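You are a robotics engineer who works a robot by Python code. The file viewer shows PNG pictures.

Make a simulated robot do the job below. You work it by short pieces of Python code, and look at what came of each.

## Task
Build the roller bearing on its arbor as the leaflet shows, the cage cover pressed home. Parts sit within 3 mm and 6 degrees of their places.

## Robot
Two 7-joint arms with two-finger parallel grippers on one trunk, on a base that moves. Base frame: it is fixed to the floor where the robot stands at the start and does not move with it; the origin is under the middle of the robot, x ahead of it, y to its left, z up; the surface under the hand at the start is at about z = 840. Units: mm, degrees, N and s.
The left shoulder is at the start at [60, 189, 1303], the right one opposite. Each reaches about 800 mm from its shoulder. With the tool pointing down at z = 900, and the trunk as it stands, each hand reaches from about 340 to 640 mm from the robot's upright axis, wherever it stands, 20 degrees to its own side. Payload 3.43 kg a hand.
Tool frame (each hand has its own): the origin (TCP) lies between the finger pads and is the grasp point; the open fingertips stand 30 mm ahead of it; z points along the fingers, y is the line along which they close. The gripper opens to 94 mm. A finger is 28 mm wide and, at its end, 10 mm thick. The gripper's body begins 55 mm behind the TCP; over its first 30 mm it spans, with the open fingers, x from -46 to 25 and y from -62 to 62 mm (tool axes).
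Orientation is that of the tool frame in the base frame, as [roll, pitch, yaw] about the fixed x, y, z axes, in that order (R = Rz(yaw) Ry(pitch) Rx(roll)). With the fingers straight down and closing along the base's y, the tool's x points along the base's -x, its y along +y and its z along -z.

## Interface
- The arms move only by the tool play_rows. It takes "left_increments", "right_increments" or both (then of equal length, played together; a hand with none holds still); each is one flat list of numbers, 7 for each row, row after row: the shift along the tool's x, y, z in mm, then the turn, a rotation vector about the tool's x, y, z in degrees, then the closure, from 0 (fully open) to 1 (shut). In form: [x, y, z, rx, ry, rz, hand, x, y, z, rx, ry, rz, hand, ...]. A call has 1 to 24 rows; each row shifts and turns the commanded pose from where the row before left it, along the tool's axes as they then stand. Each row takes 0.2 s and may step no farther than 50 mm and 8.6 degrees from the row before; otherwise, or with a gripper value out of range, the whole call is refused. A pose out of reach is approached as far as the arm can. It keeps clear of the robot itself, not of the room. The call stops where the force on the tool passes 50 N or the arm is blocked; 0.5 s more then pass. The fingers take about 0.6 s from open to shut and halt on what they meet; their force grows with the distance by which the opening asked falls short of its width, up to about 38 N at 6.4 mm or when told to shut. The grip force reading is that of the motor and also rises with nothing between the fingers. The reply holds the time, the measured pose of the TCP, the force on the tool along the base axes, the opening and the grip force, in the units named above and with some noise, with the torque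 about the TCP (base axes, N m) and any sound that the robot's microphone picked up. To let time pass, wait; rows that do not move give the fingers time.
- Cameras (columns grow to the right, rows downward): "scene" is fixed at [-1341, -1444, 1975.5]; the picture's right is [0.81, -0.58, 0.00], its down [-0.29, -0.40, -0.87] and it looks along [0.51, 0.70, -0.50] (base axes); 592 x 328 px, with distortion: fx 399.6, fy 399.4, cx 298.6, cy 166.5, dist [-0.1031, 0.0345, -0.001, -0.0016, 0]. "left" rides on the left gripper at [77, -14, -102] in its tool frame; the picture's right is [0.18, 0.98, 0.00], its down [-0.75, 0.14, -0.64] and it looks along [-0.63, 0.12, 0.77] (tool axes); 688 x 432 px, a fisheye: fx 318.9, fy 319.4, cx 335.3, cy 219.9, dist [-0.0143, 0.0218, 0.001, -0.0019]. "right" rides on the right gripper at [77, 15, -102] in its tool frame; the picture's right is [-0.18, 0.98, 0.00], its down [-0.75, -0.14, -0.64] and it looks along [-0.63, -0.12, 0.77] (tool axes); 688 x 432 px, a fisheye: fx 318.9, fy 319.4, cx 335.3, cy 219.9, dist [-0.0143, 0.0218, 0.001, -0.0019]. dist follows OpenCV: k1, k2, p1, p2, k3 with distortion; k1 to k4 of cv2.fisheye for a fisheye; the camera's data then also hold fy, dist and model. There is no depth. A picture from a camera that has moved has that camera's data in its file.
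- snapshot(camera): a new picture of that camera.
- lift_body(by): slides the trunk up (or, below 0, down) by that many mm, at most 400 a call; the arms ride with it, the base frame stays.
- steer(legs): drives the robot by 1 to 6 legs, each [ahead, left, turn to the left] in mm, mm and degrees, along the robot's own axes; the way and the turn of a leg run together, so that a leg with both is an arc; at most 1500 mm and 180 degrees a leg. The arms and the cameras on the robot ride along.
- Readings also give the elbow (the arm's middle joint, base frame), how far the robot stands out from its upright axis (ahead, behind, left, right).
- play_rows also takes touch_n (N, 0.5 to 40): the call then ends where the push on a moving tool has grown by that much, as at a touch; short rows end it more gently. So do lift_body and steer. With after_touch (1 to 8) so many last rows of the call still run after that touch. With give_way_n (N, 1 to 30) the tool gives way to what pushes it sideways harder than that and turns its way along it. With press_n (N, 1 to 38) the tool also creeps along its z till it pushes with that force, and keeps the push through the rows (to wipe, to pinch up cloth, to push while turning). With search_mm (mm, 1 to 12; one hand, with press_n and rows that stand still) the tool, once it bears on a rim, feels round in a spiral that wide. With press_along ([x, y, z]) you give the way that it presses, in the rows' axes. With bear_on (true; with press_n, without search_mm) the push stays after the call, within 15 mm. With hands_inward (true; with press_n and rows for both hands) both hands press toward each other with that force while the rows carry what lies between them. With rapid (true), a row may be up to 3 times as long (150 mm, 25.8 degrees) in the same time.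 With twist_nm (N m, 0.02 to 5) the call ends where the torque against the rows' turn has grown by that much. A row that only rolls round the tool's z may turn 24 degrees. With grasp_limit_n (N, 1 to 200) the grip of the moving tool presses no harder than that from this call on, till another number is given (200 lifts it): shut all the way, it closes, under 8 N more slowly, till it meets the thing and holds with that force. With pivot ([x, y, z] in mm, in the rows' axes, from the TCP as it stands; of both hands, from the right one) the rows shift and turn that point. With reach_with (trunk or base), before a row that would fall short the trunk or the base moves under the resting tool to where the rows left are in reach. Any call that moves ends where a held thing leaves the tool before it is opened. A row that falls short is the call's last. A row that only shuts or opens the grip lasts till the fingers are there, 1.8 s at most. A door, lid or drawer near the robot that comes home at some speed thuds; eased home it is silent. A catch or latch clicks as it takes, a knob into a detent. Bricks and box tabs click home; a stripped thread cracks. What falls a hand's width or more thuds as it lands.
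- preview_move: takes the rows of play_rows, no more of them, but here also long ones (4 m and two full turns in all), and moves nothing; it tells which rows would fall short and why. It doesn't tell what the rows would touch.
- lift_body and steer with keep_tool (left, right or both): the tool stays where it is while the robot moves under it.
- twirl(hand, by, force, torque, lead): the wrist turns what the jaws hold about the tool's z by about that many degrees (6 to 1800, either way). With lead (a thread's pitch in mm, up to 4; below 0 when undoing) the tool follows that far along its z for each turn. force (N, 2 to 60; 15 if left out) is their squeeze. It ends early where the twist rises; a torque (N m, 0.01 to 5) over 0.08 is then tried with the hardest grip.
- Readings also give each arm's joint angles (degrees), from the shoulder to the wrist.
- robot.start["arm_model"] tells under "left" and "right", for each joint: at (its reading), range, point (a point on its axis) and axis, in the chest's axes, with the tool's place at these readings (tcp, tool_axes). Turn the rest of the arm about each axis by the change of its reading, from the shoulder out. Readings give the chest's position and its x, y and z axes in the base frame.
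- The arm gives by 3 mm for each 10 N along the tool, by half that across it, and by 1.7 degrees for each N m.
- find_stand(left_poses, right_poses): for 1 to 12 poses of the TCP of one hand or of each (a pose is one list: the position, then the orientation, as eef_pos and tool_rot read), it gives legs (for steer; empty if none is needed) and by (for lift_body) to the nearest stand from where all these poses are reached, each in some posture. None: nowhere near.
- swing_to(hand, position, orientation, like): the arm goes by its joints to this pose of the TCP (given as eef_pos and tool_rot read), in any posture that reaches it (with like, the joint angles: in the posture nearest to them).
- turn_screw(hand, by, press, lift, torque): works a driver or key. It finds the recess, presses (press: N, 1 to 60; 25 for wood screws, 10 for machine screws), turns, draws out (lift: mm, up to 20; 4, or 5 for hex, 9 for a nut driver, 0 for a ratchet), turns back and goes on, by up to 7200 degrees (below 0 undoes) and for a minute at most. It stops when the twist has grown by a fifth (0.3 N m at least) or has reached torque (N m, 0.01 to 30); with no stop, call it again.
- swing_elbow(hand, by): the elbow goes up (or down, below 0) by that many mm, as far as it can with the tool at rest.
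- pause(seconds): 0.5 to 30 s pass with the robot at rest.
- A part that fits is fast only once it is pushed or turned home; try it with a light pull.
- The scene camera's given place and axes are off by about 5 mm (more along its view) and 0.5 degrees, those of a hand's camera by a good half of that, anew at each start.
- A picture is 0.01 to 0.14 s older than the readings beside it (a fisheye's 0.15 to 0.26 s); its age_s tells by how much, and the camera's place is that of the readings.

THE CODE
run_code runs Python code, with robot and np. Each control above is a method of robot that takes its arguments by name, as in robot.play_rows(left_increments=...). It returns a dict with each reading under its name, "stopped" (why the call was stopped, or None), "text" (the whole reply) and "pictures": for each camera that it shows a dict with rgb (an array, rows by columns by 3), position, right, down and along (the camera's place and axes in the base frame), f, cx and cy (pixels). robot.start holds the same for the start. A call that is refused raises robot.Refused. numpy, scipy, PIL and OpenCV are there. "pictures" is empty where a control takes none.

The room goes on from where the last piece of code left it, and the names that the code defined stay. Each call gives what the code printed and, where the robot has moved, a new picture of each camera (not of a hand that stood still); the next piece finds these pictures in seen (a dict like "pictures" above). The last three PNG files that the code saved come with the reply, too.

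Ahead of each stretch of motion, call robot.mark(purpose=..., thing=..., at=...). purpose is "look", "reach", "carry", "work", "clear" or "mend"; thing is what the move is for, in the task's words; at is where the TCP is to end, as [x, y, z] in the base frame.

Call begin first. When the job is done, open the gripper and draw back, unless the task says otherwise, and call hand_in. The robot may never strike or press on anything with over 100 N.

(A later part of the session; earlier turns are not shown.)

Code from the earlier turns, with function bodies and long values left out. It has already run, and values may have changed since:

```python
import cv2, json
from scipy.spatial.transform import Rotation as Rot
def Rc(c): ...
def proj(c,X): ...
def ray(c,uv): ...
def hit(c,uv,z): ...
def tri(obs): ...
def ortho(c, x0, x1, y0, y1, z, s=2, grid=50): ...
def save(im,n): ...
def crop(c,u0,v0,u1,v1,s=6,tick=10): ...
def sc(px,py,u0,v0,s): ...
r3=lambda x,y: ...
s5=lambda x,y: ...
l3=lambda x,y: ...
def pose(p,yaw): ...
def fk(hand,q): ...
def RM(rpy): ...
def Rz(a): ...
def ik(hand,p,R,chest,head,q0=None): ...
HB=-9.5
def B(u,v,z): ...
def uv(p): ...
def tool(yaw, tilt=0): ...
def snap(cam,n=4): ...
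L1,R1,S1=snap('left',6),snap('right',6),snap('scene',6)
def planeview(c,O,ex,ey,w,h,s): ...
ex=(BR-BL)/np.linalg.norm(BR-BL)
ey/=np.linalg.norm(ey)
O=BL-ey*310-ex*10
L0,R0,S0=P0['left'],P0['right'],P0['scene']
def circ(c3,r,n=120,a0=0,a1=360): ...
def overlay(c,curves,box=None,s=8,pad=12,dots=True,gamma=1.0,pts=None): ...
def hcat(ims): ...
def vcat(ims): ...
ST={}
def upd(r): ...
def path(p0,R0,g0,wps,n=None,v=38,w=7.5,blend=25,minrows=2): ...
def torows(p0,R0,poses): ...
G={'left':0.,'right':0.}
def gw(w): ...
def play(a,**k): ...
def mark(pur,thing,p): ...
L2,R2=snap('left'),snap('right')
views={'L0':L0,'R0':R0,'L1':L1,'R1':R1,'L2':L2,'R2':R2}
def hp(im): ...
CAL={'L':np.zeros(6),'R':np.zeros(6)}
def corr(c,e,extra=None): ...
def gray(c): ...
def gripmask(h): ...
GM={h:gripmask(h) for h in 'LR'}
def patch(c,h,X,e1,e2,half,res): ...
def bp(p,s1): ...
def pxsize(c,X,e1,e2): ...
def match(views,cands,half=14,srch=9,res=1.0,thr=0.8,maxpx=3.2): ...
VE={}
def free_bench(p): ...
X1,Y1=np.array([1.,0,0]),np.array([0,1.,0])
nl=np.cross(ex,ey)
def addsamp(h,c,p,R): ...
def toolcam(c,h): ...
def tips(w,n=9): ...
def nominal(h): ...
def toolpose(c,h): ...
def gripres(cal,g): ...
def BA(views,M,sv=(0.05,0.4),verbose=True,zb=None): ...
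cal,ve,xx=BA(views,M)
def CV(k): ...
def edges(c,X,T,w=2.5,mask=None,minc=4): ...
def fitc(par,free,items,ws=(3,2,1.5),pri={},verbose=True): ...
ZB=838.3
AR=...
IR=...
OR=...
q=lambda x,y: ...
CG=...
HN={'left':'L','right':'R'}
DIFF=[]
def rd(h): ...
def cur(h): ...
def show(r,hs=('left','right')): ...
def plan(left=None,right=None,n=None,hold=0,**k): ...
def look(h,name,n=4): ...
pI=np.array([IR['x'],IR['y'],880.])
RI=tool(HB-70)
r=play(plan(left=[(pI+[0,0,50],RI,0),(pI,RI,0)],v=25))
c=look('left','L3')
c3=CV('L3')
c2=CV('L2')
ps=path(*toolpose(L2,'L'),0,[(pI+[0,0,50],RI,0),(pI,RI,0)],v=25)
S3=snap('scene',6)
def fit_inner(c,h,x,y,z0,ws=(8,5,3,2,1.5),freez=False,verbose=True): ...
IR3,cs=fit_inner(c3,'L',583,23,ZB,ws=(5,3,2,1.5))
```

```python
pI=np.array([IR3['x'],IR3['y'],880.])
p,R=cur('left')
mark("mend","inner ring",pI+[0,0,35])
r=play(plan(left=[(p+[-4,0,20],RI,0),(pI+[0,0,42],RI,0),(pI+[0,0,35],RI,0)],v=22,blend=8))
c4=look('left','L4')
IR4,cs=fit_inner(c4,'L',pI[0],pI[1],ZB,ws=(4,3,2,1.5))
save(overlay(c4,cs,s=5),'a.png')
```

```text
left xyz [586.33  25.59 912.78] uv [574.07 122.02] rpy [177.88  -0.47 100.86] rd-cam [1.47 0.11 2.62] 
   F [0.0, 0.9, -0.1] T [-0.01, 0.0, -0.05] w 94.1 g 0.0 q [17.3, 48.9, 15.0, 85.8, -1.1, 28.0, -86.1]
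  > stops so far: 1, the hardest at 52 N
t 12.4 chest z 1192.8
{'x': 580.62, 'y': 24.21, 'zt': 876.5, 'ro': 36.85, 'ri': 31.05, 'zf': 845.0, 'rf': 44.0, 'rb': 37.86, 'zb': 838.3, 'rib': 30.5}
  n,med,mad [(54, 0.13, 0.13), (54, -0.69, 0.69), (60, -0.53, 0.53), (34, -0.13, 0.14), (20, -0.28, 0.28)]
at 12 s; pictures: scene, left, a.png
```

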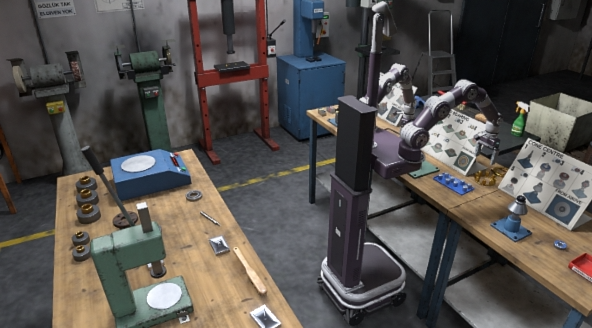

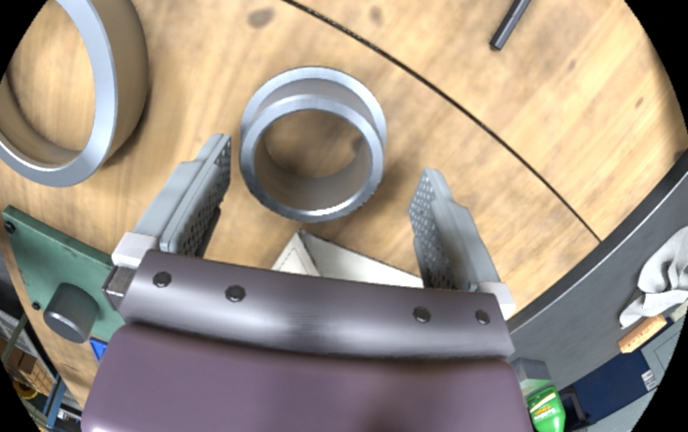

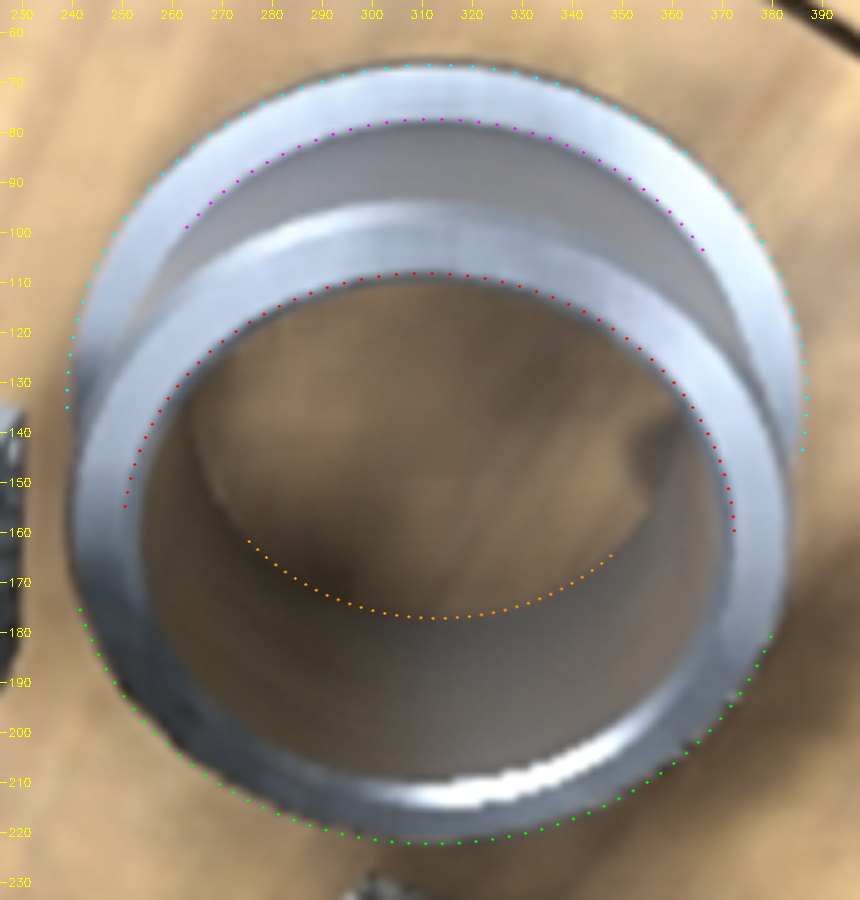

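```python
pI=np.array([580.8,24.2,881.])
mark("reach","inner ring",pI)
r=play(plan(left=[(pI+[0,0,24],RI,0),(pI,RI,0)],v=10,blend=4),touch_n=8)
c5=look('left','L5')
IR5,cs=fit_inner(c5,'L',pI[0],pI[1],ZB,ws=(4,3,2,1.5))
p,R=cur('left'); print('ring in tool',R.T@(np.array([IR5['x'],IR5['y'],ZB])-p))
```

```text
left xyz [580.79  23.85 881.54] uv [568.88 119.38] rpy [179.97  -0.05 100.84] rd-cam [0.61 0.95 0.36] 
   F [0.1, 1.0, -0.1] T [0.0, 0.0, -0.01] w 94.1 g 0.0 q [17.4, 53.4, 15.7, 83.1, 0.1, 27.6, -87.4]
  > stops so far: 1, the hardest at 52 N
t 14.2 chest z 1192.8
{'x': 581.0, 'y': 24.34, 'zt': 876.5, 'ro': 36.85, 'ri': 31.05, 'zf': 845.0, 'rf': 44.0, 'rb': 37.86, 'zb': 838.3, 'rib': 30.5}
  n,med,mad [(45, 0.54, 0.74), (3, 0.53, 0.75), (39, -0.52, 0.52), (34, 0.08, 0.26), (5, -1.34, 1.34)]
ring in tool [ 0.4   0.28 43.24]
at 14 s; pictures: scene, left
```

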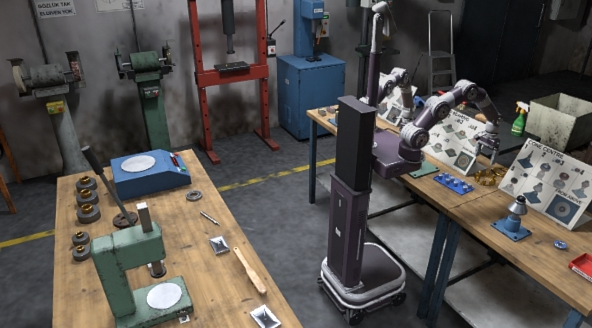

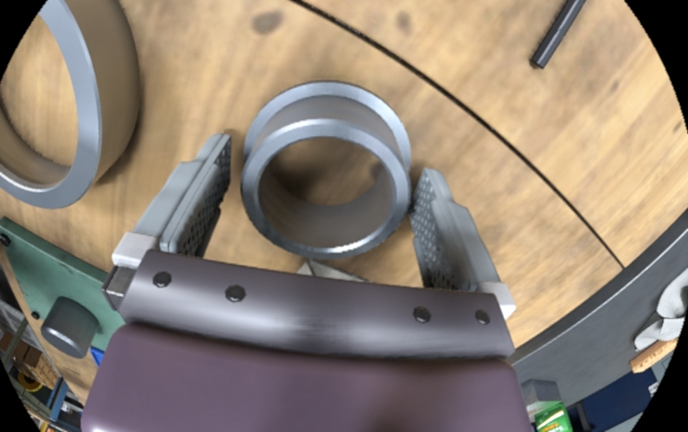

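```python
def grip(h,g,**k):
    return play({h+'_increments':[0,0,0,0,0,0,float(g)]},**k)
r=grip('left',1.0)
c6=look('left','L6')
A=np.array([AR['x'],AR['y'],0.])
p,R=cur('left')
if 70<ST['left_width']<80:
    tgt=A+[0,0,896.4+43.2+8]
    mark("carry","inner ring",tgt)
    r=play(plan(left=[(p+[-8,0,70],RI,1),(A+[15,20,965],RI,1),(tgt,RI,1)],v=36,blend=20))
    c7=look('left','L7')
```

```text
left xyz [580.68  24.21 881.64] uv [568.72 119.72] rpy [179.99  -0.05 100.78] rd-cam [0.52 0.89 0.36] 
   F [1.2, 0.2, -0.2] T [0.1, 0.16, -0.05] w 75.9 g 37.7 q [17.5, 53.4, 15.7, 83.2, 0.1, 27.6, -87.5]
  > stops so far: 1, the hardest at 52 N
t 15.2 chest z 1192.8
left xyz [ 377.84 -232.97  947.66] uv [ 411.11 -167.41] rpy [179.83   0.31 100.37] rd-cam [-0.94  0.57  0.54] 
   F [-0.1, -0.6, -4.9] T [0.04, 0.02, 0.02] w 75.9 g 37.6 q [-29.8, 24.2, 27.0, 115.9, 0.2, 12.4, -40.8]
  > stops so far: 1, the hardest at 52 N
t 18.2 chest z 1192.8
at 18 s; pictures: scene, left
```

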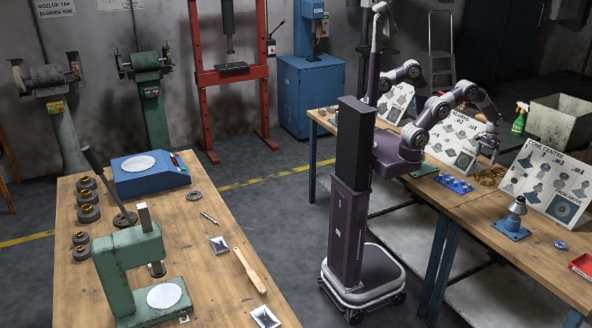

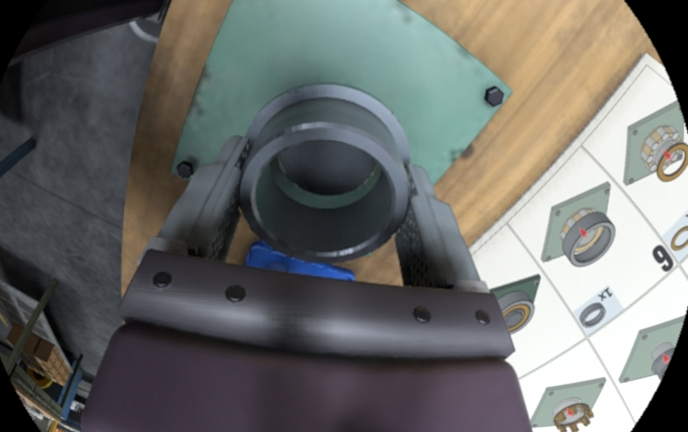

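```python
def gmask(h,w):
    # gripper mask for opening w, from a simple finger model
    m=np.ones((432,688),np.uint8); tc=toolcam(L0,h)
    for s in(-1,1):
        for z0,z1,t,hw in((12,31,11.5,14.5),(-56,13,19,16)):
            X=np.array([[x,s*(w/2+y),z] for x in(-hw,hw) for y in(-1,t) for z in np.linspace(z0,z1,6)])
            cv2.fillConvexPoly(m,cv2.convexHull(proj(tc,X).astype(np.int32)),0)
    poly={'L':[(140,245),(208,257),(412,282),(505,290),(535,432),(75,432),(98,300),(110,250)],'R':[(150,278),(243,271),(455,243),(530,232),(562,240),(560,320),(600,432),(105,432),(132,320)]}[h]
    cv2.fillPoly(m,[np.array(poly)],0)
    yy,xx=np.mgrid[:432,:688]; m[np.hypot(xx-335.3,yy-219.9)>345]=0
    return m
p,R=cur('left'); m=gmask('L',76)
b=p+R@np.array([0.3,0,43.2])
P_=dict(x=b[0],y=b[1],zt=b[2]+38.2,ro=37.2,ri=31.05,zf=b[2]+6.7,rf=44,rb=37.86,zb=b[2],rib=30.3,tx=0,ty=0)
Q,cs=fitc(P_,['x','y','zt','zf','zb','tx','ty'],[(c7,m,'ri','zt',-80,80),(c7,m,'ro','zt',100,260),(c7,m,'rf','zf',-90,90),(c7,m,'rb','zf',-50,50),(c7,m,'rib','zb',130,230)],ws=(5,3,2,1.5),pri={'tx':1,'ty':1})
Q2,cs2=fitc(dict(x=A[0],y=A[1],r=29.05,z=893.6),['x','y'],[(c7,m,'r','z',125,235)],ws=(4,3,2))
bl=[np.array(x) for x in ([287,-302,856.],[313,-143,856.],[446,-328,856.],[472,-169,856.])]
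save(overlay(c7,cs+cs2+[circ(A+[0,0,896.4],26.4,40)],box=[220,70,430,275],s=5,gamma=0.7),'a.png')
print(b)
```

```text
{'x': 378.08, 'y': -234.33, 'zt': 940.69, 'ro': 37.2, 'ri': 31.05, 'zf': 909.58, 'rf': 44.0, 'rb': 37.86, 'zb': 904.49, 'rib': 30.3, 'tx': 0.32, 'ty': -0.14}
  n,med,mad [(45, 0.15, 0.22), (47, 0.01, 0.23), (44, -0.18, 0.2), (34, 0.13, 0.14), (34, -0.02, 0.08)]
{'x': 379.35, 'y': -233.65, 'r': 29.05, 'z': 893.6}
  n,med,mad [(37, -0.01, 0.14)]
[ 377.95 -232.88  904.46]
at 18 s; pictures: a.png
```

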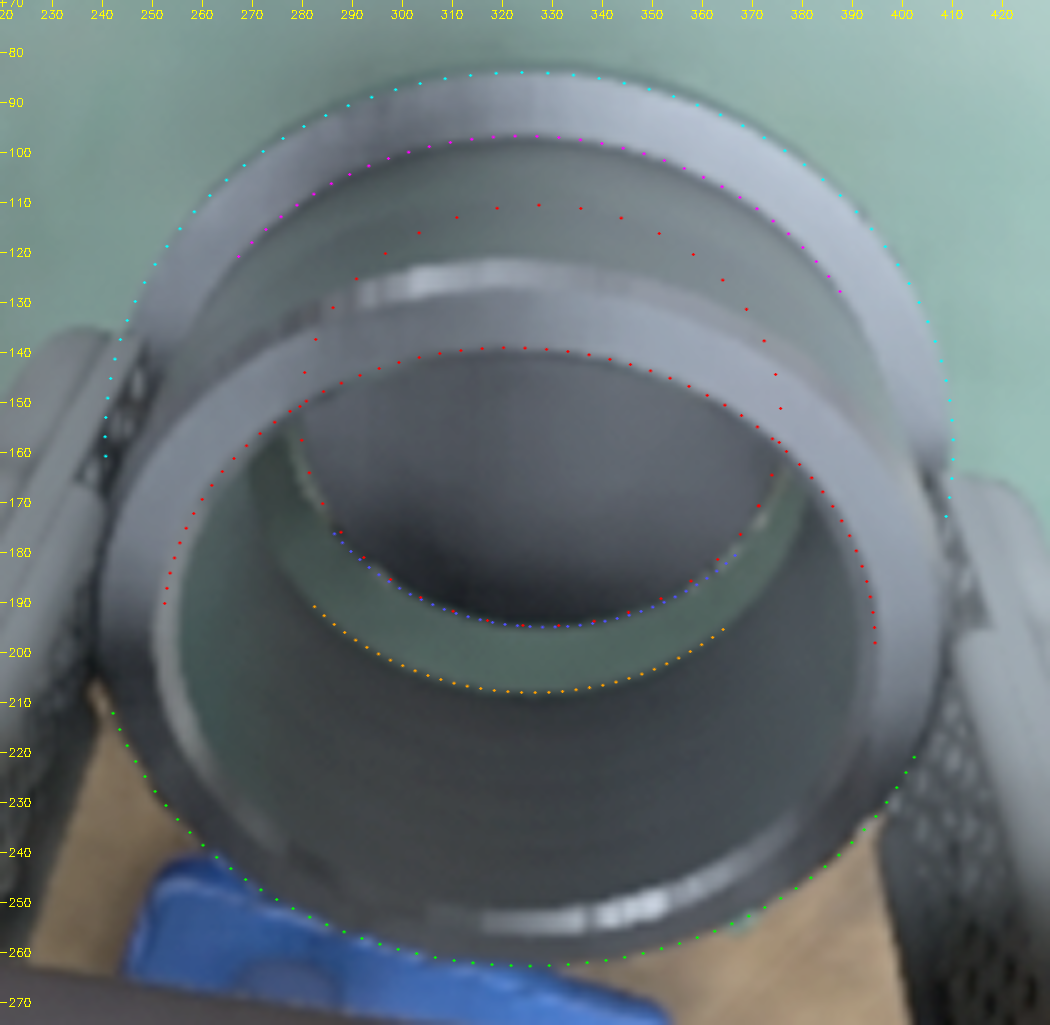

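```python
p,R=cur('left'); d=np.array([1.25,0.1,0])
tgt=p+d+[0,0,-55]
mark("carry","inner ring",tgt+[0,0,2.6])
r=play(plan(left=[(p+d+[0,0,-5],RI,1),(tgt,RI,1)],v=5,blend=2),touch_n=10)
```

```text
STOPPED: stopped in row 13 (left hand): the force on the tool changed by as much as was asked; the commanded pose now lies on the row's line, as far along as the tool got
left xyz [ 378.45 -235.04  895.1 ] uv [ 412.06 -169.36] rpy [-180.     -0.07  100.39] rd-cam [0.75 1.64 1.  ] 
   F [0.1, 0.2, -4.1] T [-0.01, -0.01, -0.01] w 75.9 g 37.2 q [-29.6, 32.9, 30.2, 110.4, -0.1, 6.3, -40.6]
  > stops so far: 1, the hardest at 52 N
  > stopped in row 13 (left hand): the force on the tool changed by as much as was asked; the commanded pose now lies on the row's line, as far along as the tool got
t 21.7 chest z 1192.7
at 22 s; pictures: scene, left
```

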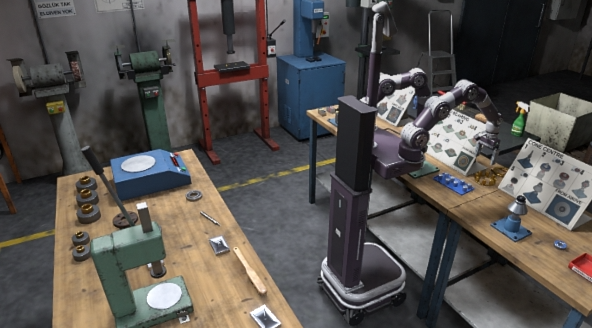

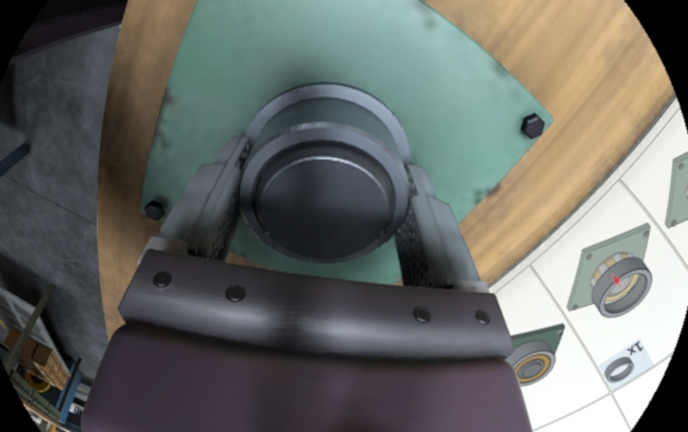

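```python
c8=look('left','L8',8); r2=CV('R2'); c7=CV('L7')
Ol=O+nl*xx[15]
def lv(c,a0,b0,w,h,s): return planeview(c,O+ex*a0+ey*b0,ex,ey,w,h,s)
save(hcat([lv(r2,215,70,110,90,7),lv(r2,315,70,110,90,7)]),'a.png')
save(hcat([lv(c8,15,205,110,90,7),lv(c8,115,205,110,90,7)]),'b.png')
save(hcat([lv(c7,15,205,110,90,7),lv(c7,215,70,110,90,7)]),'c.png')
```

```text
at 22 s; pictures: a.png, b.png, c.png
```

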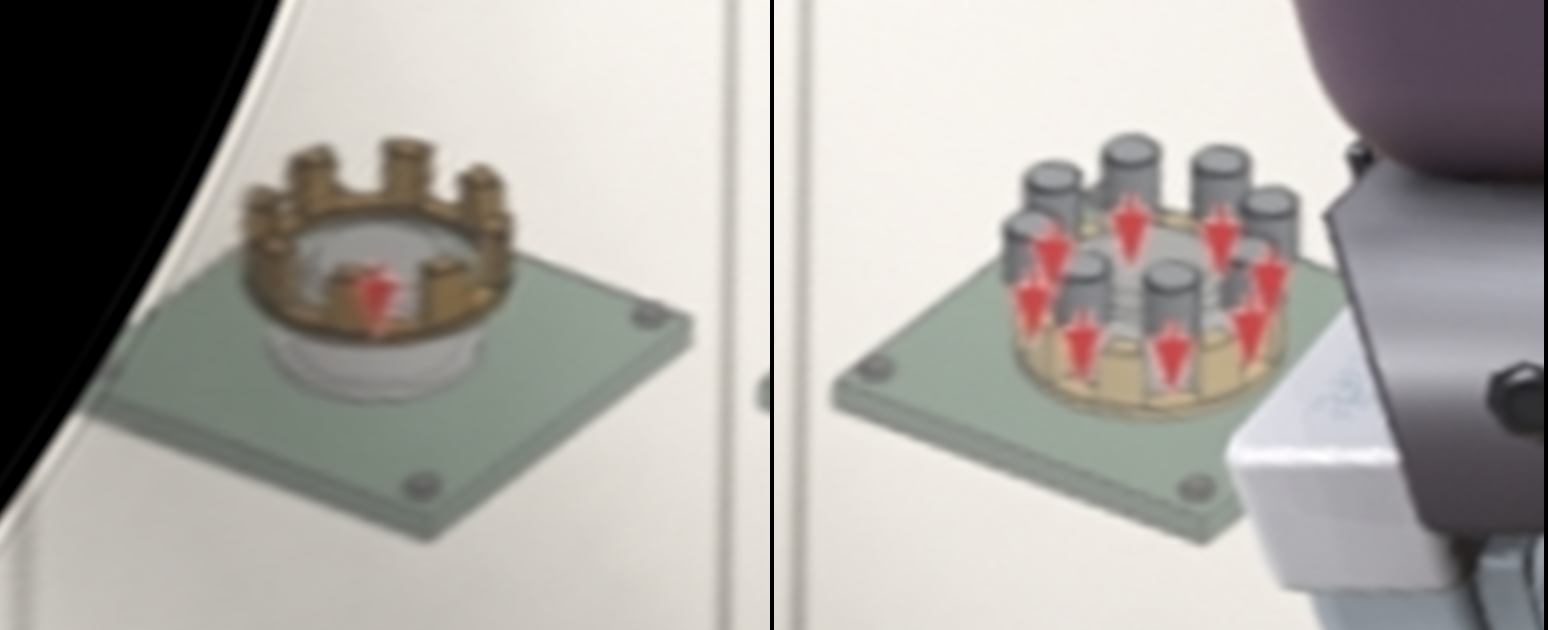

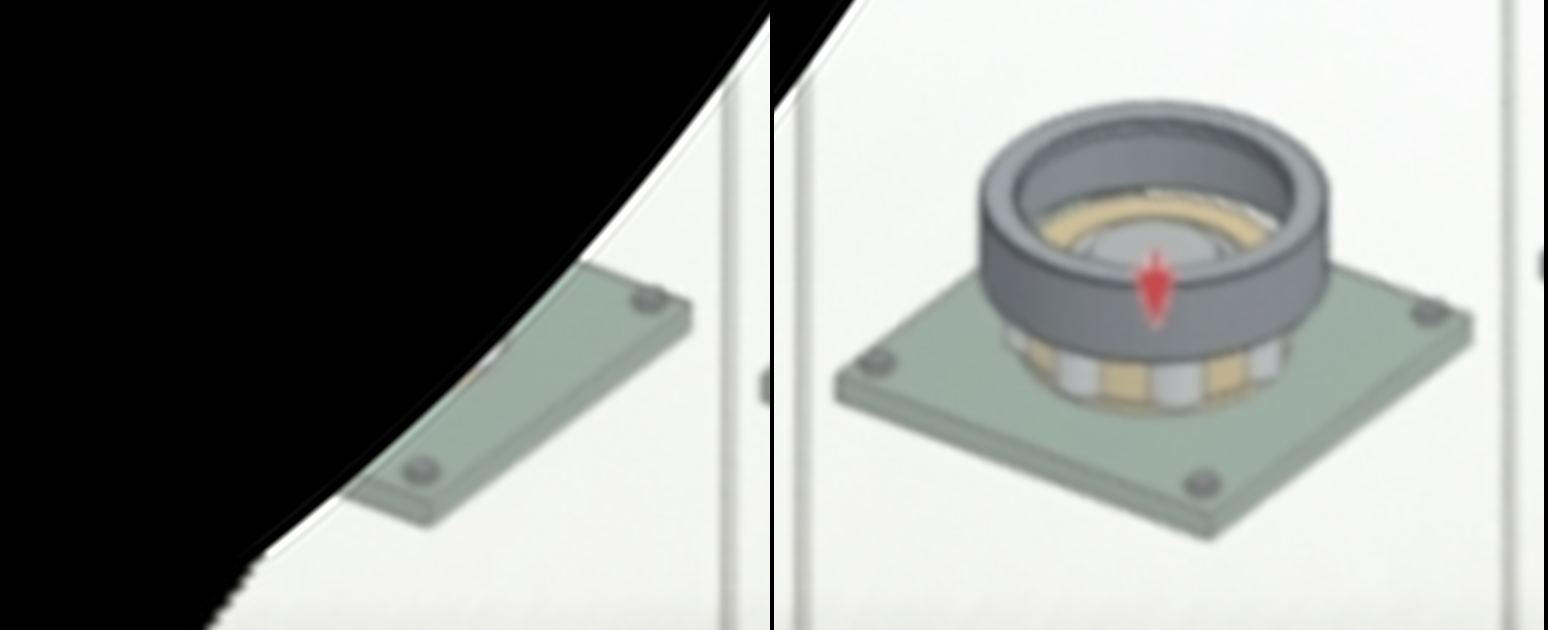

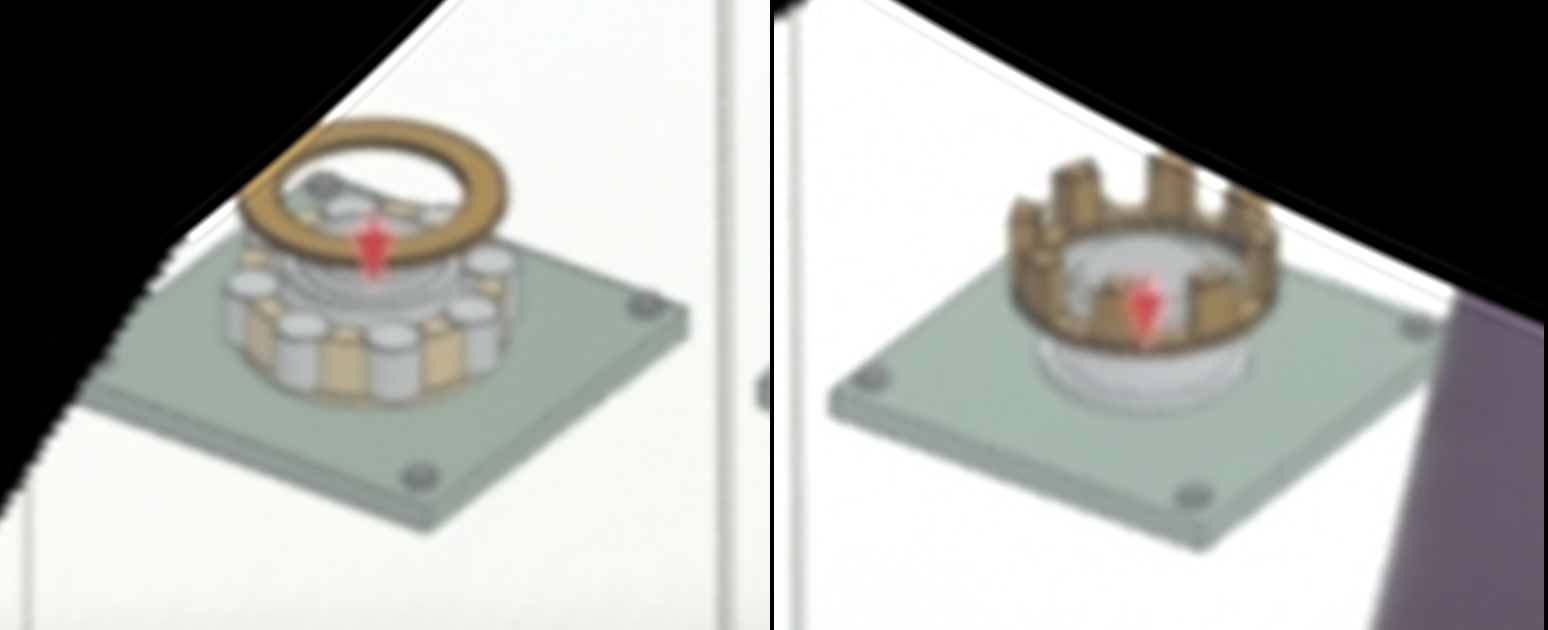

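```python
def pre(a,h,g,k=1):
    for hh in ('left','right'):
        key=hh+'_increments'
        if key in a: a[key]=[0,0,0,0,0,0,float(g if hh==h else G[hh])]*k+a[key]
    return a
def fakecam(h,p,R):
    tc=toolcam(L0,h); d=dict(tc); d['position']=p+R@tc['position']
    for k in('right','down','along'): d[k]=R@tc[k]
    return d
for pk,ps in((B(420,60,970),-15),(B(430,50,960),-5),(B(440,50,950),-15)):
    fc=fakecam('L',pk,tool(HB+ps)); qq=proj(fc,circ(A+[0,0,884],72,24)); print(qq.min(0),qq.max(0),GM['L'][qq[:,1].astype(int),qq[:,0].astype(int)].mean(), ik('left',pk,tool(HB+ps),np.array(ST['chest position']),-9.3))
```

```text
[12.43 80.92] [130.06 223.47] 1.0 (array([ 15.,  22.,  22., 124.,  -0.,  12., -30.]), np.float64(0.0))
[-6.83 18.57] [116.83 187.52] 0.6666666666666666 (array([ 12.,  24.,  22., 122.,  -0.,  12., -17.]), np.float64(0.0))
[-6.79 61.37] [117.36 220.43] 0.75 (array([ 12.,  27.,  22., 120.,  -0.,  12., -27.]), np.float64(0.0))
at 22 s; pictures: none, as the robot has not moved
```

```python
p,R=cur('left'); park=B(432,55,975); Rpark=tool(HB-25)
Cc=np.array([CG['x'],CG['y'],0]); pa=179.15
pg=Cc+50.5*np.array([np.cos(np.radians(pa)),np.sin(np.radians(pa)),0])+[0,0,876.5]; RG=tool(pa-180)
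mark("clear","inner ring",park)
G['left']=gw(90)
a=plan(left=[(p+[0,0,60],RI,0),(park,Rpark,0)],right=[(pg+[0,0,60],RG,gw(67)),(pg+[0,0,33],RG,gw(67))],blend=15)
a=pre(a,'left',gw(90),2)
r=play(a)
c9=look('left','L9'); r3_=look('right','R3')
def cage_pts(x,y,z0,ang,tx=0,ty=0):
    out=[]
    for k in range(8):
        a=np.radians(ang+22.5+45*k); e=np.array([np.cos(a),np.sin(a),0]); t=np.array([-e[1],e[0],0])
        Pq=[54.95*e-9.25*t,54.95*e+9.25*t,44.45*e+6.25*t,44.45*e-6.25*t]
        for i in range(4): out+=[Pq[i]+(Pq[(i+1)%4]-Pq[i])*f for f in(0,.25,.5,.75)]
    X=np.array(out)+[0,0,31.7]; X=Rot.from_rotvec(np.radians([ty,-tx,0])).apply(X)
    return X+[x,y,z0]
save(overlay(r3_,[cage_pts(CG['x'],CG['y'],ZB,pa),circ(Cc+[0,0,ZB],44.7)],s=5),'a.png')
```

```text
left xyz [434.28 -17.23 977.17] uv [431.17  54.68] rpy [-179.74   -0.2   145.58] rd-cam [0.42 1.33 1.03] 
   F [-0.3, 0.4, 0.6] T [0.0, -0.01, 0.01] w 93.7 g 0.1 q [13.9, 18.4, 26.0, 118.8, 0.5, 17.0, -39.5]
right xyz [ 524.18 -557.93  909.72] uv [ 609.08 -463.77] rpy [-179.84    0.06  179.  ] rd-cam [-0.18  0.53 -1.32] 
   F [0.6, 0.1, 0.0] T [0.05, 0.01, -0.01] w 66.9 g 0.1 q [8.8, 51.0, 18.1, 75.6, -0.1, 35.0, -17.1]
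  > stops so far: 1, the hardest at 52 N
t 24.8 chest z 1193.0
at 25 s; pictures: scene, right, left, a.png
```

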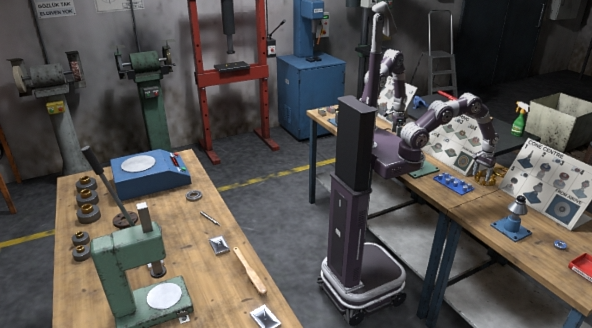

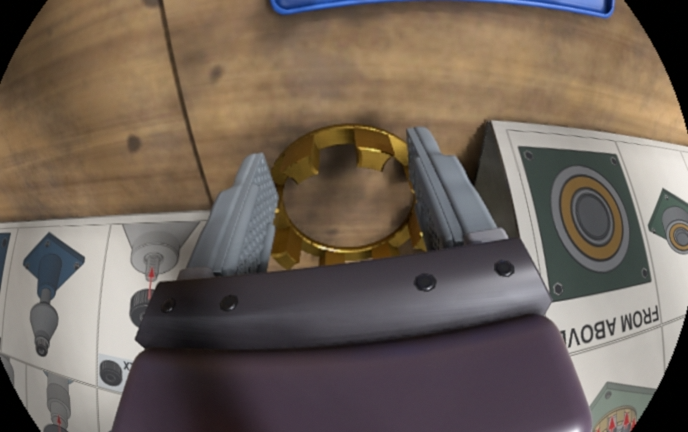

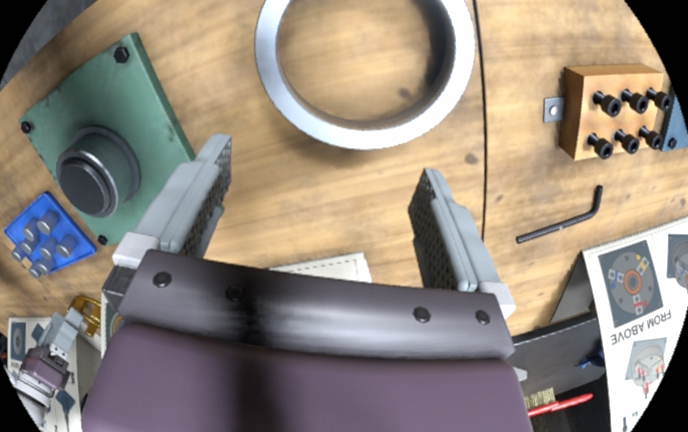

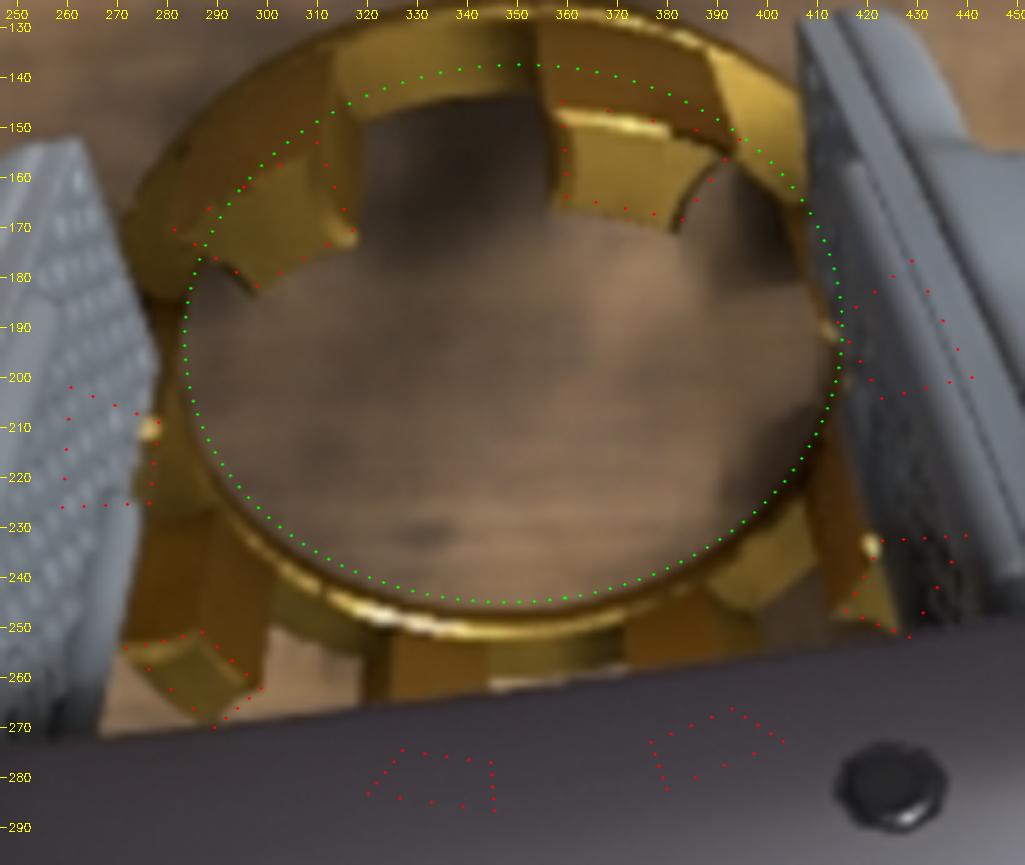

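```python
def patch(c,h,X,e1,e2,half,res):
    a=np.arange(-half,half+1)*res; A_,Bb=np.meshgrid(a,a)
    q=proj(c,X+A_[...,None]*e1+Bb[...,None]*e2).astype(np.float32)
    ok=cv2.remap(c.get('mask',GM[h]),q[...,0],q[...,1],cv2.INTER_NEAREST)
    return cv2.remap(gray(c),q[...,0],q[...,1],cv2.INTER_CUBIC),ok
def blot(c,h,w,cyl=()):
    m=gmask(h,w)
    for ctr,rad,z0,z1 in cyl:
        X=np.r_[circ([ctr[0],ctr[1],z0],rad,40),circ([ctr[0],ctr[1],z1],rad,40)]; cv2.fillConvexPoly(m,cv2.convexHull(proj(c,X).astype(np.int32)),0)
    return m
Oc=np.array([OR['x'],OR['y'],0])
views['R3']['mask']=blot(r3_,'R',67,[(Cc,62,838,872)])
for k in('L4','L5'): views[k]['mask']=blot(CV(k),'L',94,[((581,24),50,838,878),(Oc,75,838,878)])
for k,z in(('L7',904),('L8',852)): views[k]['mask']=blot(CV(k),'L',76,[(A,50,z,z+45)])
views['L9']['mask']=blot(CV('L9'),'L',94,[(Oc,75,838,878)])
VB={k:views[k] for k in('L0','R0','L1','R1','L2','R2','L4','L5','L7','L8','L9','R3')}
cands=[(B(u,v,838.3),X1,Y1,'b') for u in range(300,800,16) for v in range(-800,330,16) if free_bench(B(u,v,840))]
cands+=[(O+nl*xx[15]+a*ex+b*ey,ex,ey,'l') for a in range(25,420,20) for b in range(25,300,20)]
Ap=uv(A)
cands+=[(B(Ap[0]+u,Ap[1]+v,852),X1,Y1,'p') for u in range(-80,81,16) for v in range(-80,81,16) if np.hypot(u,v)>75 and min(abs(u),abs(v))<55]
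M=match(VB,cands,srch=6); print(len(M))
cal,ve,xx=BA(VB,M); CAL.update(cal);VE.update(ve)
```

```text
558
L [ 0.03  0.12 -0.21  4.91 -2.29 -3.94] sd [0.05 0.04 0.04 0.16 0.37 0.65]
R [-0.22  0.08 -0.13 -1.49  0.96 -0.03] sd [0.06 0.04 0.04 0.18 0.38 0.65]
bench [-1.75  0.17  0.26] 0.6753543971564769 leaf [-0.51 -0.02  1.01] bolt 4.399215955008874e-18 plate 0.2011606914062016 stand [-0.97 -0.27  0.09] grip [-1.42  2.07 -2.21 -0.13 -0.34  0.03  0.4 ]
[-0.13  0.21  0.43  0.36 -0.55 -0.21 -0.43 -0.6   0.9   0.48  1.25  0.55  0.12 -0.08 -0.07 -0.19  0.03 -0.12 -0.82 -0.18  0.23 -0.11  0.36  0.45  0.67  0.28
  1.27  0.4  -0.01  0.27 -0.15  0.39 -0.28  0.1  -0.11 -0.01 -0.49  0.06  1.99]
L0 197 med 0.11 [-0.11  0.04  0.14 -0.89 -0.09 -0.08]
R0 160 med 0.07 [-0.03  0.04  0.09 -0.33 -0.03  0.01]
L1 275 med 0.12 [-0.01 -0.02  0.04  0.27 -0.8  -0.7 ]
R1 208 med 0.08 [ 0.03 -0.03 -0.1   0.23 -0.39 -0.22]
L2 81 med 0.14 [ 0.    0.01  0.06  0.76 -0.09 -0.81]
R2 133 med 0.1 [-0.05  0.    0.06  0.1  -0.3  -0.49]
L4 66 med 0.09 [-0.02  0.    0.03 -0.02 -0.16  0.28]
L5 53 med 0.19 [-0.03 -0.06  0.   -0.39  0.12  1.56]
L7 48 med 0.12 [ 0.04 -0.02 -0.02 -0.56  0.4   0.75]
L8 36 med 0.13 [ 0.    0.    0.04  0.39  0.65 -0.23]
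L9 96 med 0.1 [ 0.03 -0.02 -0.23 -0.14  0.41 -0.17]
R3 89 med 0.09 [ 0.01  0.02  0.04 -0.49  0.2   0.11]
at 25 s; pictures: none, as the robot has not moved
```

```python
r2=CV('R2'); r3_=CV('R3'); m3=gmask('R',67)
q3=lambda x,y: sc(x,y,247,125,5)
b_=proj(r3_,np.r_[cage_pts(CG['x'],CG['y'],ZB,pa),circ(Cc+[0,0,ZB],44.7)])
save(crop(r3_,255,118,440,275,7,10),'a.png')
CG,cs=fitc(dict(x=575,y=-560,ri=44.7,ro=55.8,zr=843,zb=838.25),['x','y','ri','ro','zr'],[(r2,GM['R'],'ri','zr',-85,85),(r2,GM['R'],'ri','zb',100,260),(r2,GM['R'],'ro','zb',-50,50),(r3_,m3,'ri','zr',-12,12),(r3_,m3,'ri','zb',110,250),(r3_,m3,'ro','zb',-50,50)],ws=(3,2,1.5))
```

```text
{'x': 575.56, 'y': -560.84, 'ri': 45.16, 'ro': 55.92, 'zr': 843.34, 'zb': 838.25}
  n,med,mad [(35, 0.15, 0.35), (46, -0.37, 0.68), (27, 0.15, 0.59), (5, -0.16, 0.16), (47, 0.07, 0.12), (19, -0.07, 0.1)]
at 25 s; pictures: a.png
```

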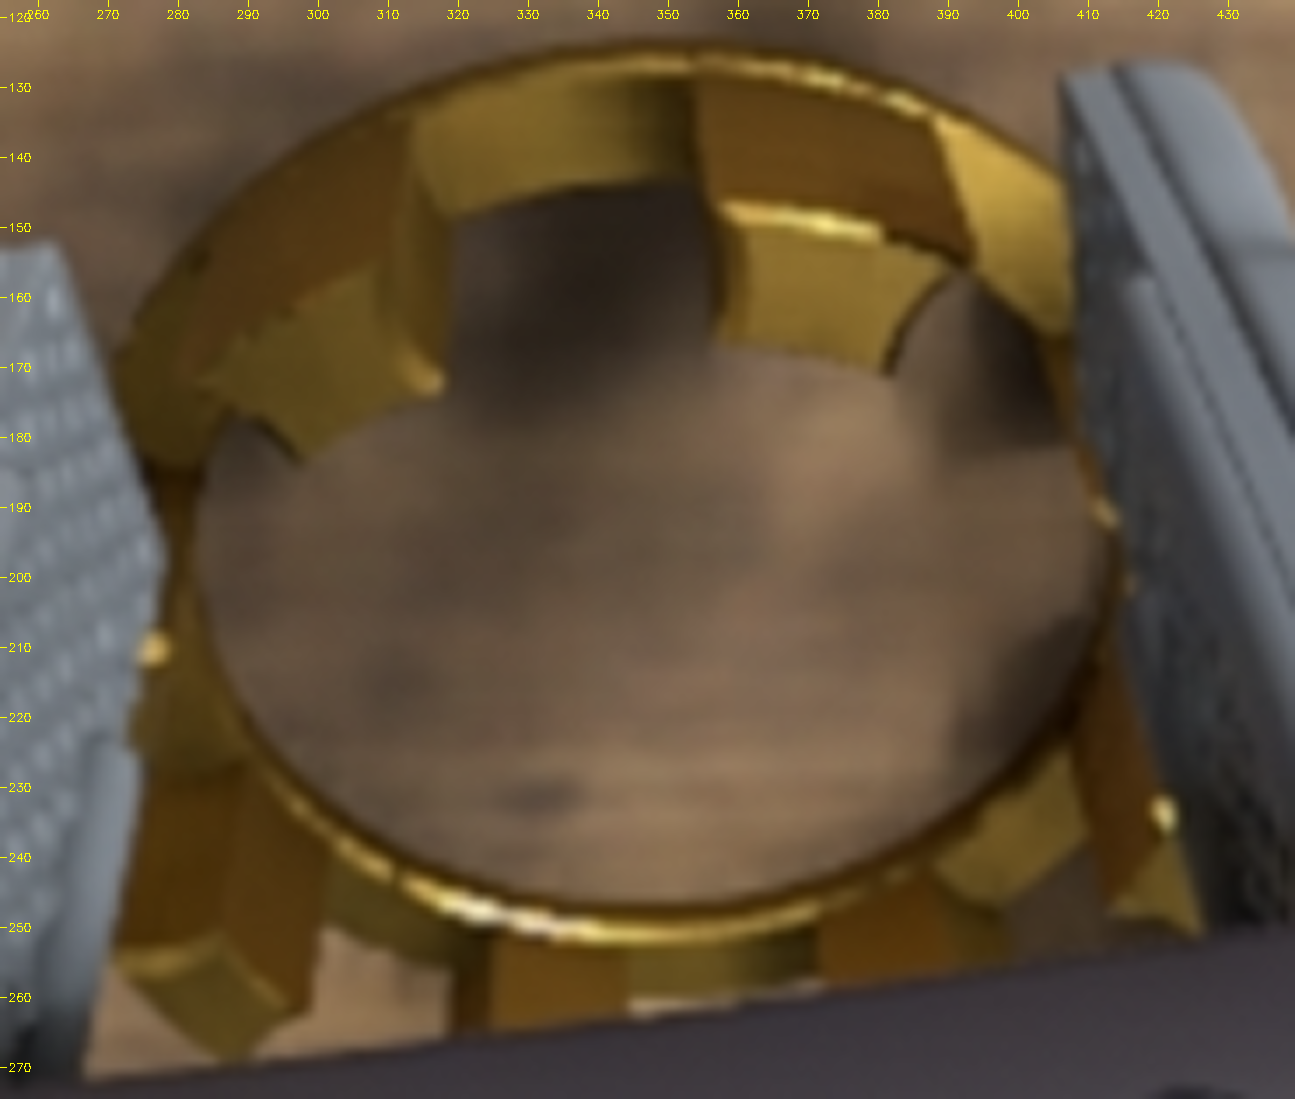

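```python
def refpose(k):
    # tool pose of a view after per-view correction
    c=views[k]; e=VE.get(k,np.zeros(6)); d=corr(c,np.zeros(6),e); return toolpose(d,k[0])
Cc=np.array([575.7,-561.0,0]); 
pg=Cc+50.5*np.array([np.cos(np.radians(pa)),np.sin(np.radians(pa)),0])+[0,0,876.5]
print(refpose('R3')[0],cur('right')[0],pg)
pg2=pg+(cur('right')[0]-refpose('R3')[0])*[1,1,0]
mark("reach","cage",pg2)
r=play(plan(right=[(pg2+[0,0,27],RG,gw(67)),(pg2,RG,gw(67))],v=5,blend=2),touch_n=6)
if not r['stopped']:
    r=grip('right',1.0)
r4=look('right','R4')
```

```text
[ 523.68 -557.66  909.8 ] [ 524.18 -557.93  909.72] [ 525.21 -560.25  876.5 ]
right xyz [ 525.3  -560.39  875.48] uv [ 610.59 -466.  ] rpy [-179.91    0.04  179.53] rd-cam [1.8  0.39 0.82] 
   F [-0.5, 0.1, -0.2] T [0.01, 0.0, 0.01] w 66.9 g 0.1 q [9.0, 56.2, 18.4, 72.1, -0.1, 33.1, -17.7]
  > stops so far: 1, the hardest at 52 N
t 27.0 chest z 1193.0
right xyz [ 524.86 -560.1   875.51] uv [ 610.1 -465.8] rpy [-179.91    0.06  179.6 ] rd-cam [1.84 0.3  0.79] 
   F [0.7, -0.6, 0.3] T [-0.01, 0.25, 0.04] w 60.9 g 38.1 q [9.0, 56.1, 18.5, 72.2, -0.1, 33.0, -17.8]
  > stops so far: 1, the hardest at 52 N
t 27.9 chest z 1193.0
at 28 s; pictures: scene, right
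```

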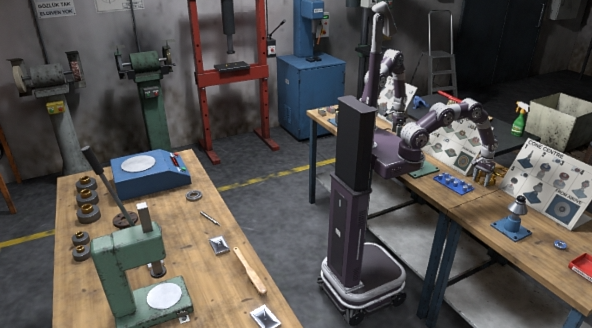

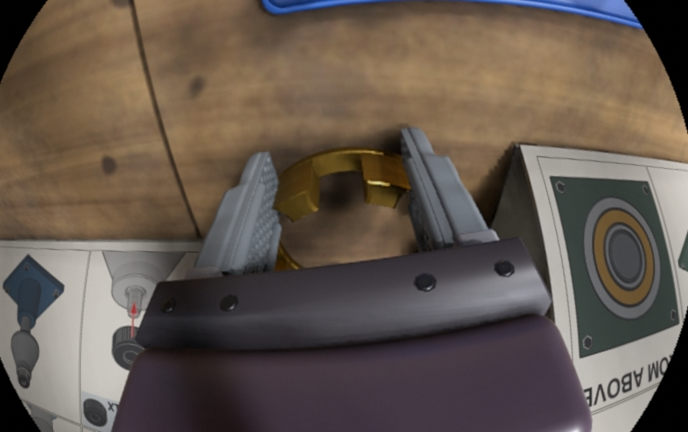

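```python
p4,R4=cur('right')
CAGE_T=R4.T@(Cc+[0,0,838.25]-p4); print('cage in tool',CAGE_T)
RA=tool(-9.2-0.45)
mark("carry","cage",A+[0,0,940]-50.5*Rz(-9.2)[:,0])
r=play(plan(right=[(p4+[-3,2,30],R4,1)],v=20))
r5=look('right','R5')
save(hcat([crop(r4,265,135,425,280,5,10),crop(r5,265,135,425,280,5,10)]),'a.png')
```

```text
cage in tool [-50.81  -0.48  37.31]
right xyz [ 521.94 -558.91  906.45] uv [ 607.03 -465.1 ] rpy [179.79  -0.22 179.56] rd-cam [ 0.46 -0.29  1.75] 
   F [0.2, -0.2, -4.8] T [-0.03, 0.19, -0.01] w 60.9 g 37.8 q [9.2, 51.3, 18.3, 75.3, 0.3, 35.1, -18.3]
  > stops so far: 1, the hardest at 52 N
t 29.7 chest z 1193.0
at 30 s; pictures: scene, right, a.png
```

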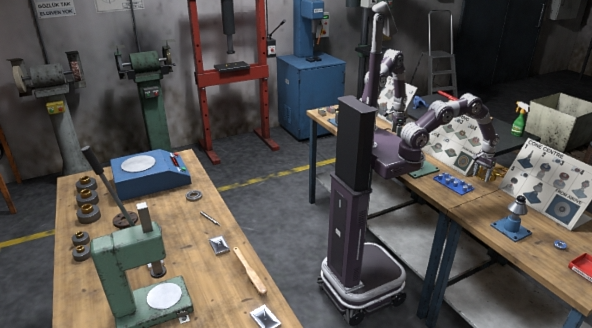

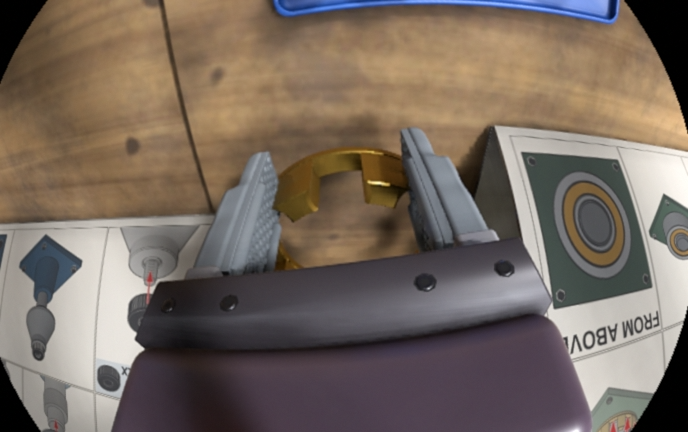

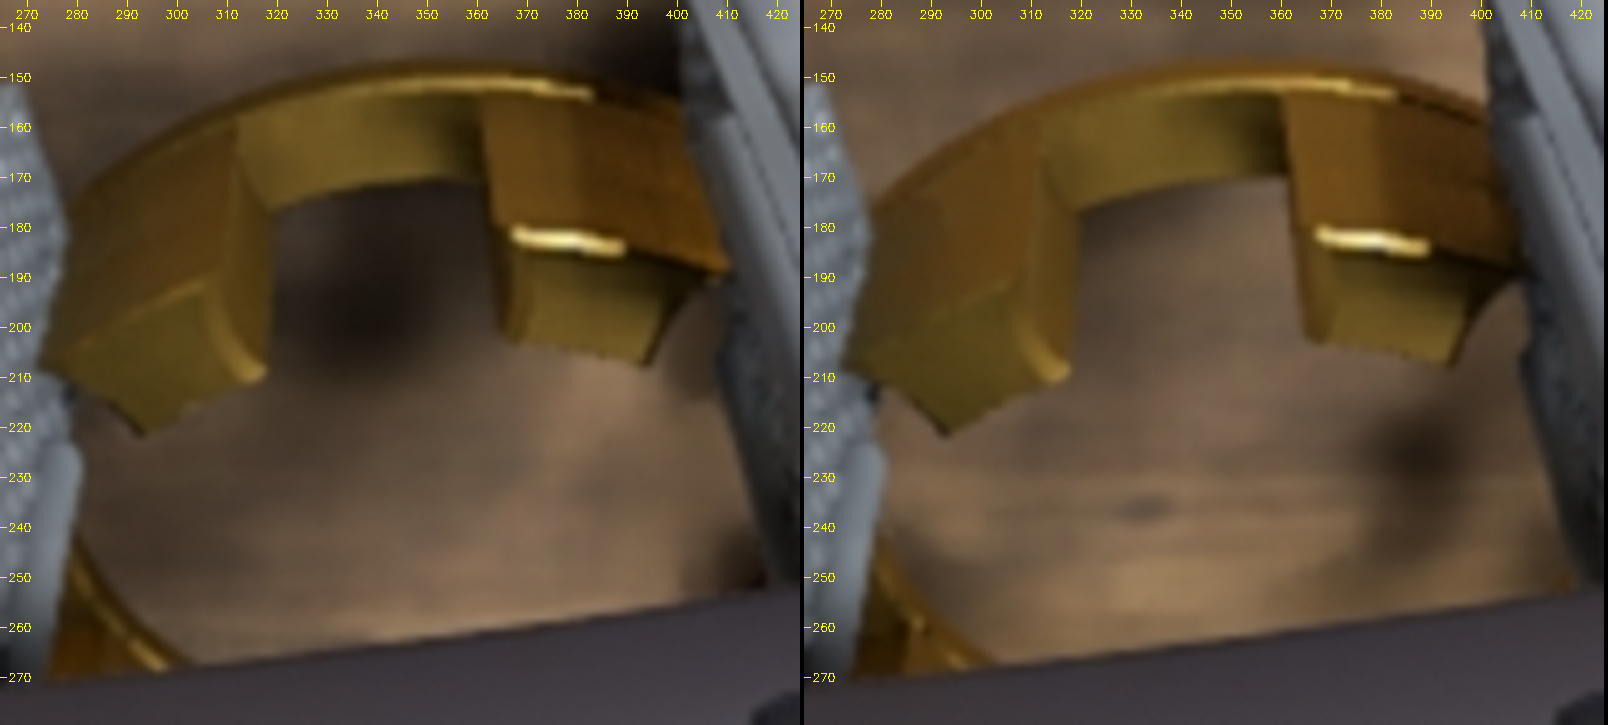

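```python
RA=tool(-9.2+0.45)   # cage pockets were 0.45 deg clockwise of the tool at the grip
def tcp_for(pos,R,T): return np.array(pos)-R@T
h1=tcp_for(A+[0,0,910],RA,CAGE_T); h2=tcp_for(A+[0,0,866],RA,CAGE_T)
mark("carry","cage",tcp_for(A+[0,0,852],RA,CAGE_T))
r=play(plan(right=[(B(560,-462,940),R4,1),(B(470,-420,950),None,1),(h1+[0,0,3],RA,1),(h1+[0,0,-8],RA,1),(h2,RA,1)],v=32,blend=12,hold=1))
r6=look('right','R6'); l10=look('left','L10')
```

```text
right xyz [ 331.38 -224.74  901.67] uv [ 363.92 -166.96] rpy [-179.9     0.03  171.03] rd-cam [-0.08 -0.86  0.43] 
   F [0.3, -0.2, -5.0] T [0.03, 0.27, -0.02] w 60.9 g 37.8 q [-45.7, 28.5, 35.9, 105.8, -1.1, 9.5, 46.5]
  > stops so far: 1, the hardest at 52 N
t 34.3 chest z 1192.8
at 34 s; pictures: scene, right
```

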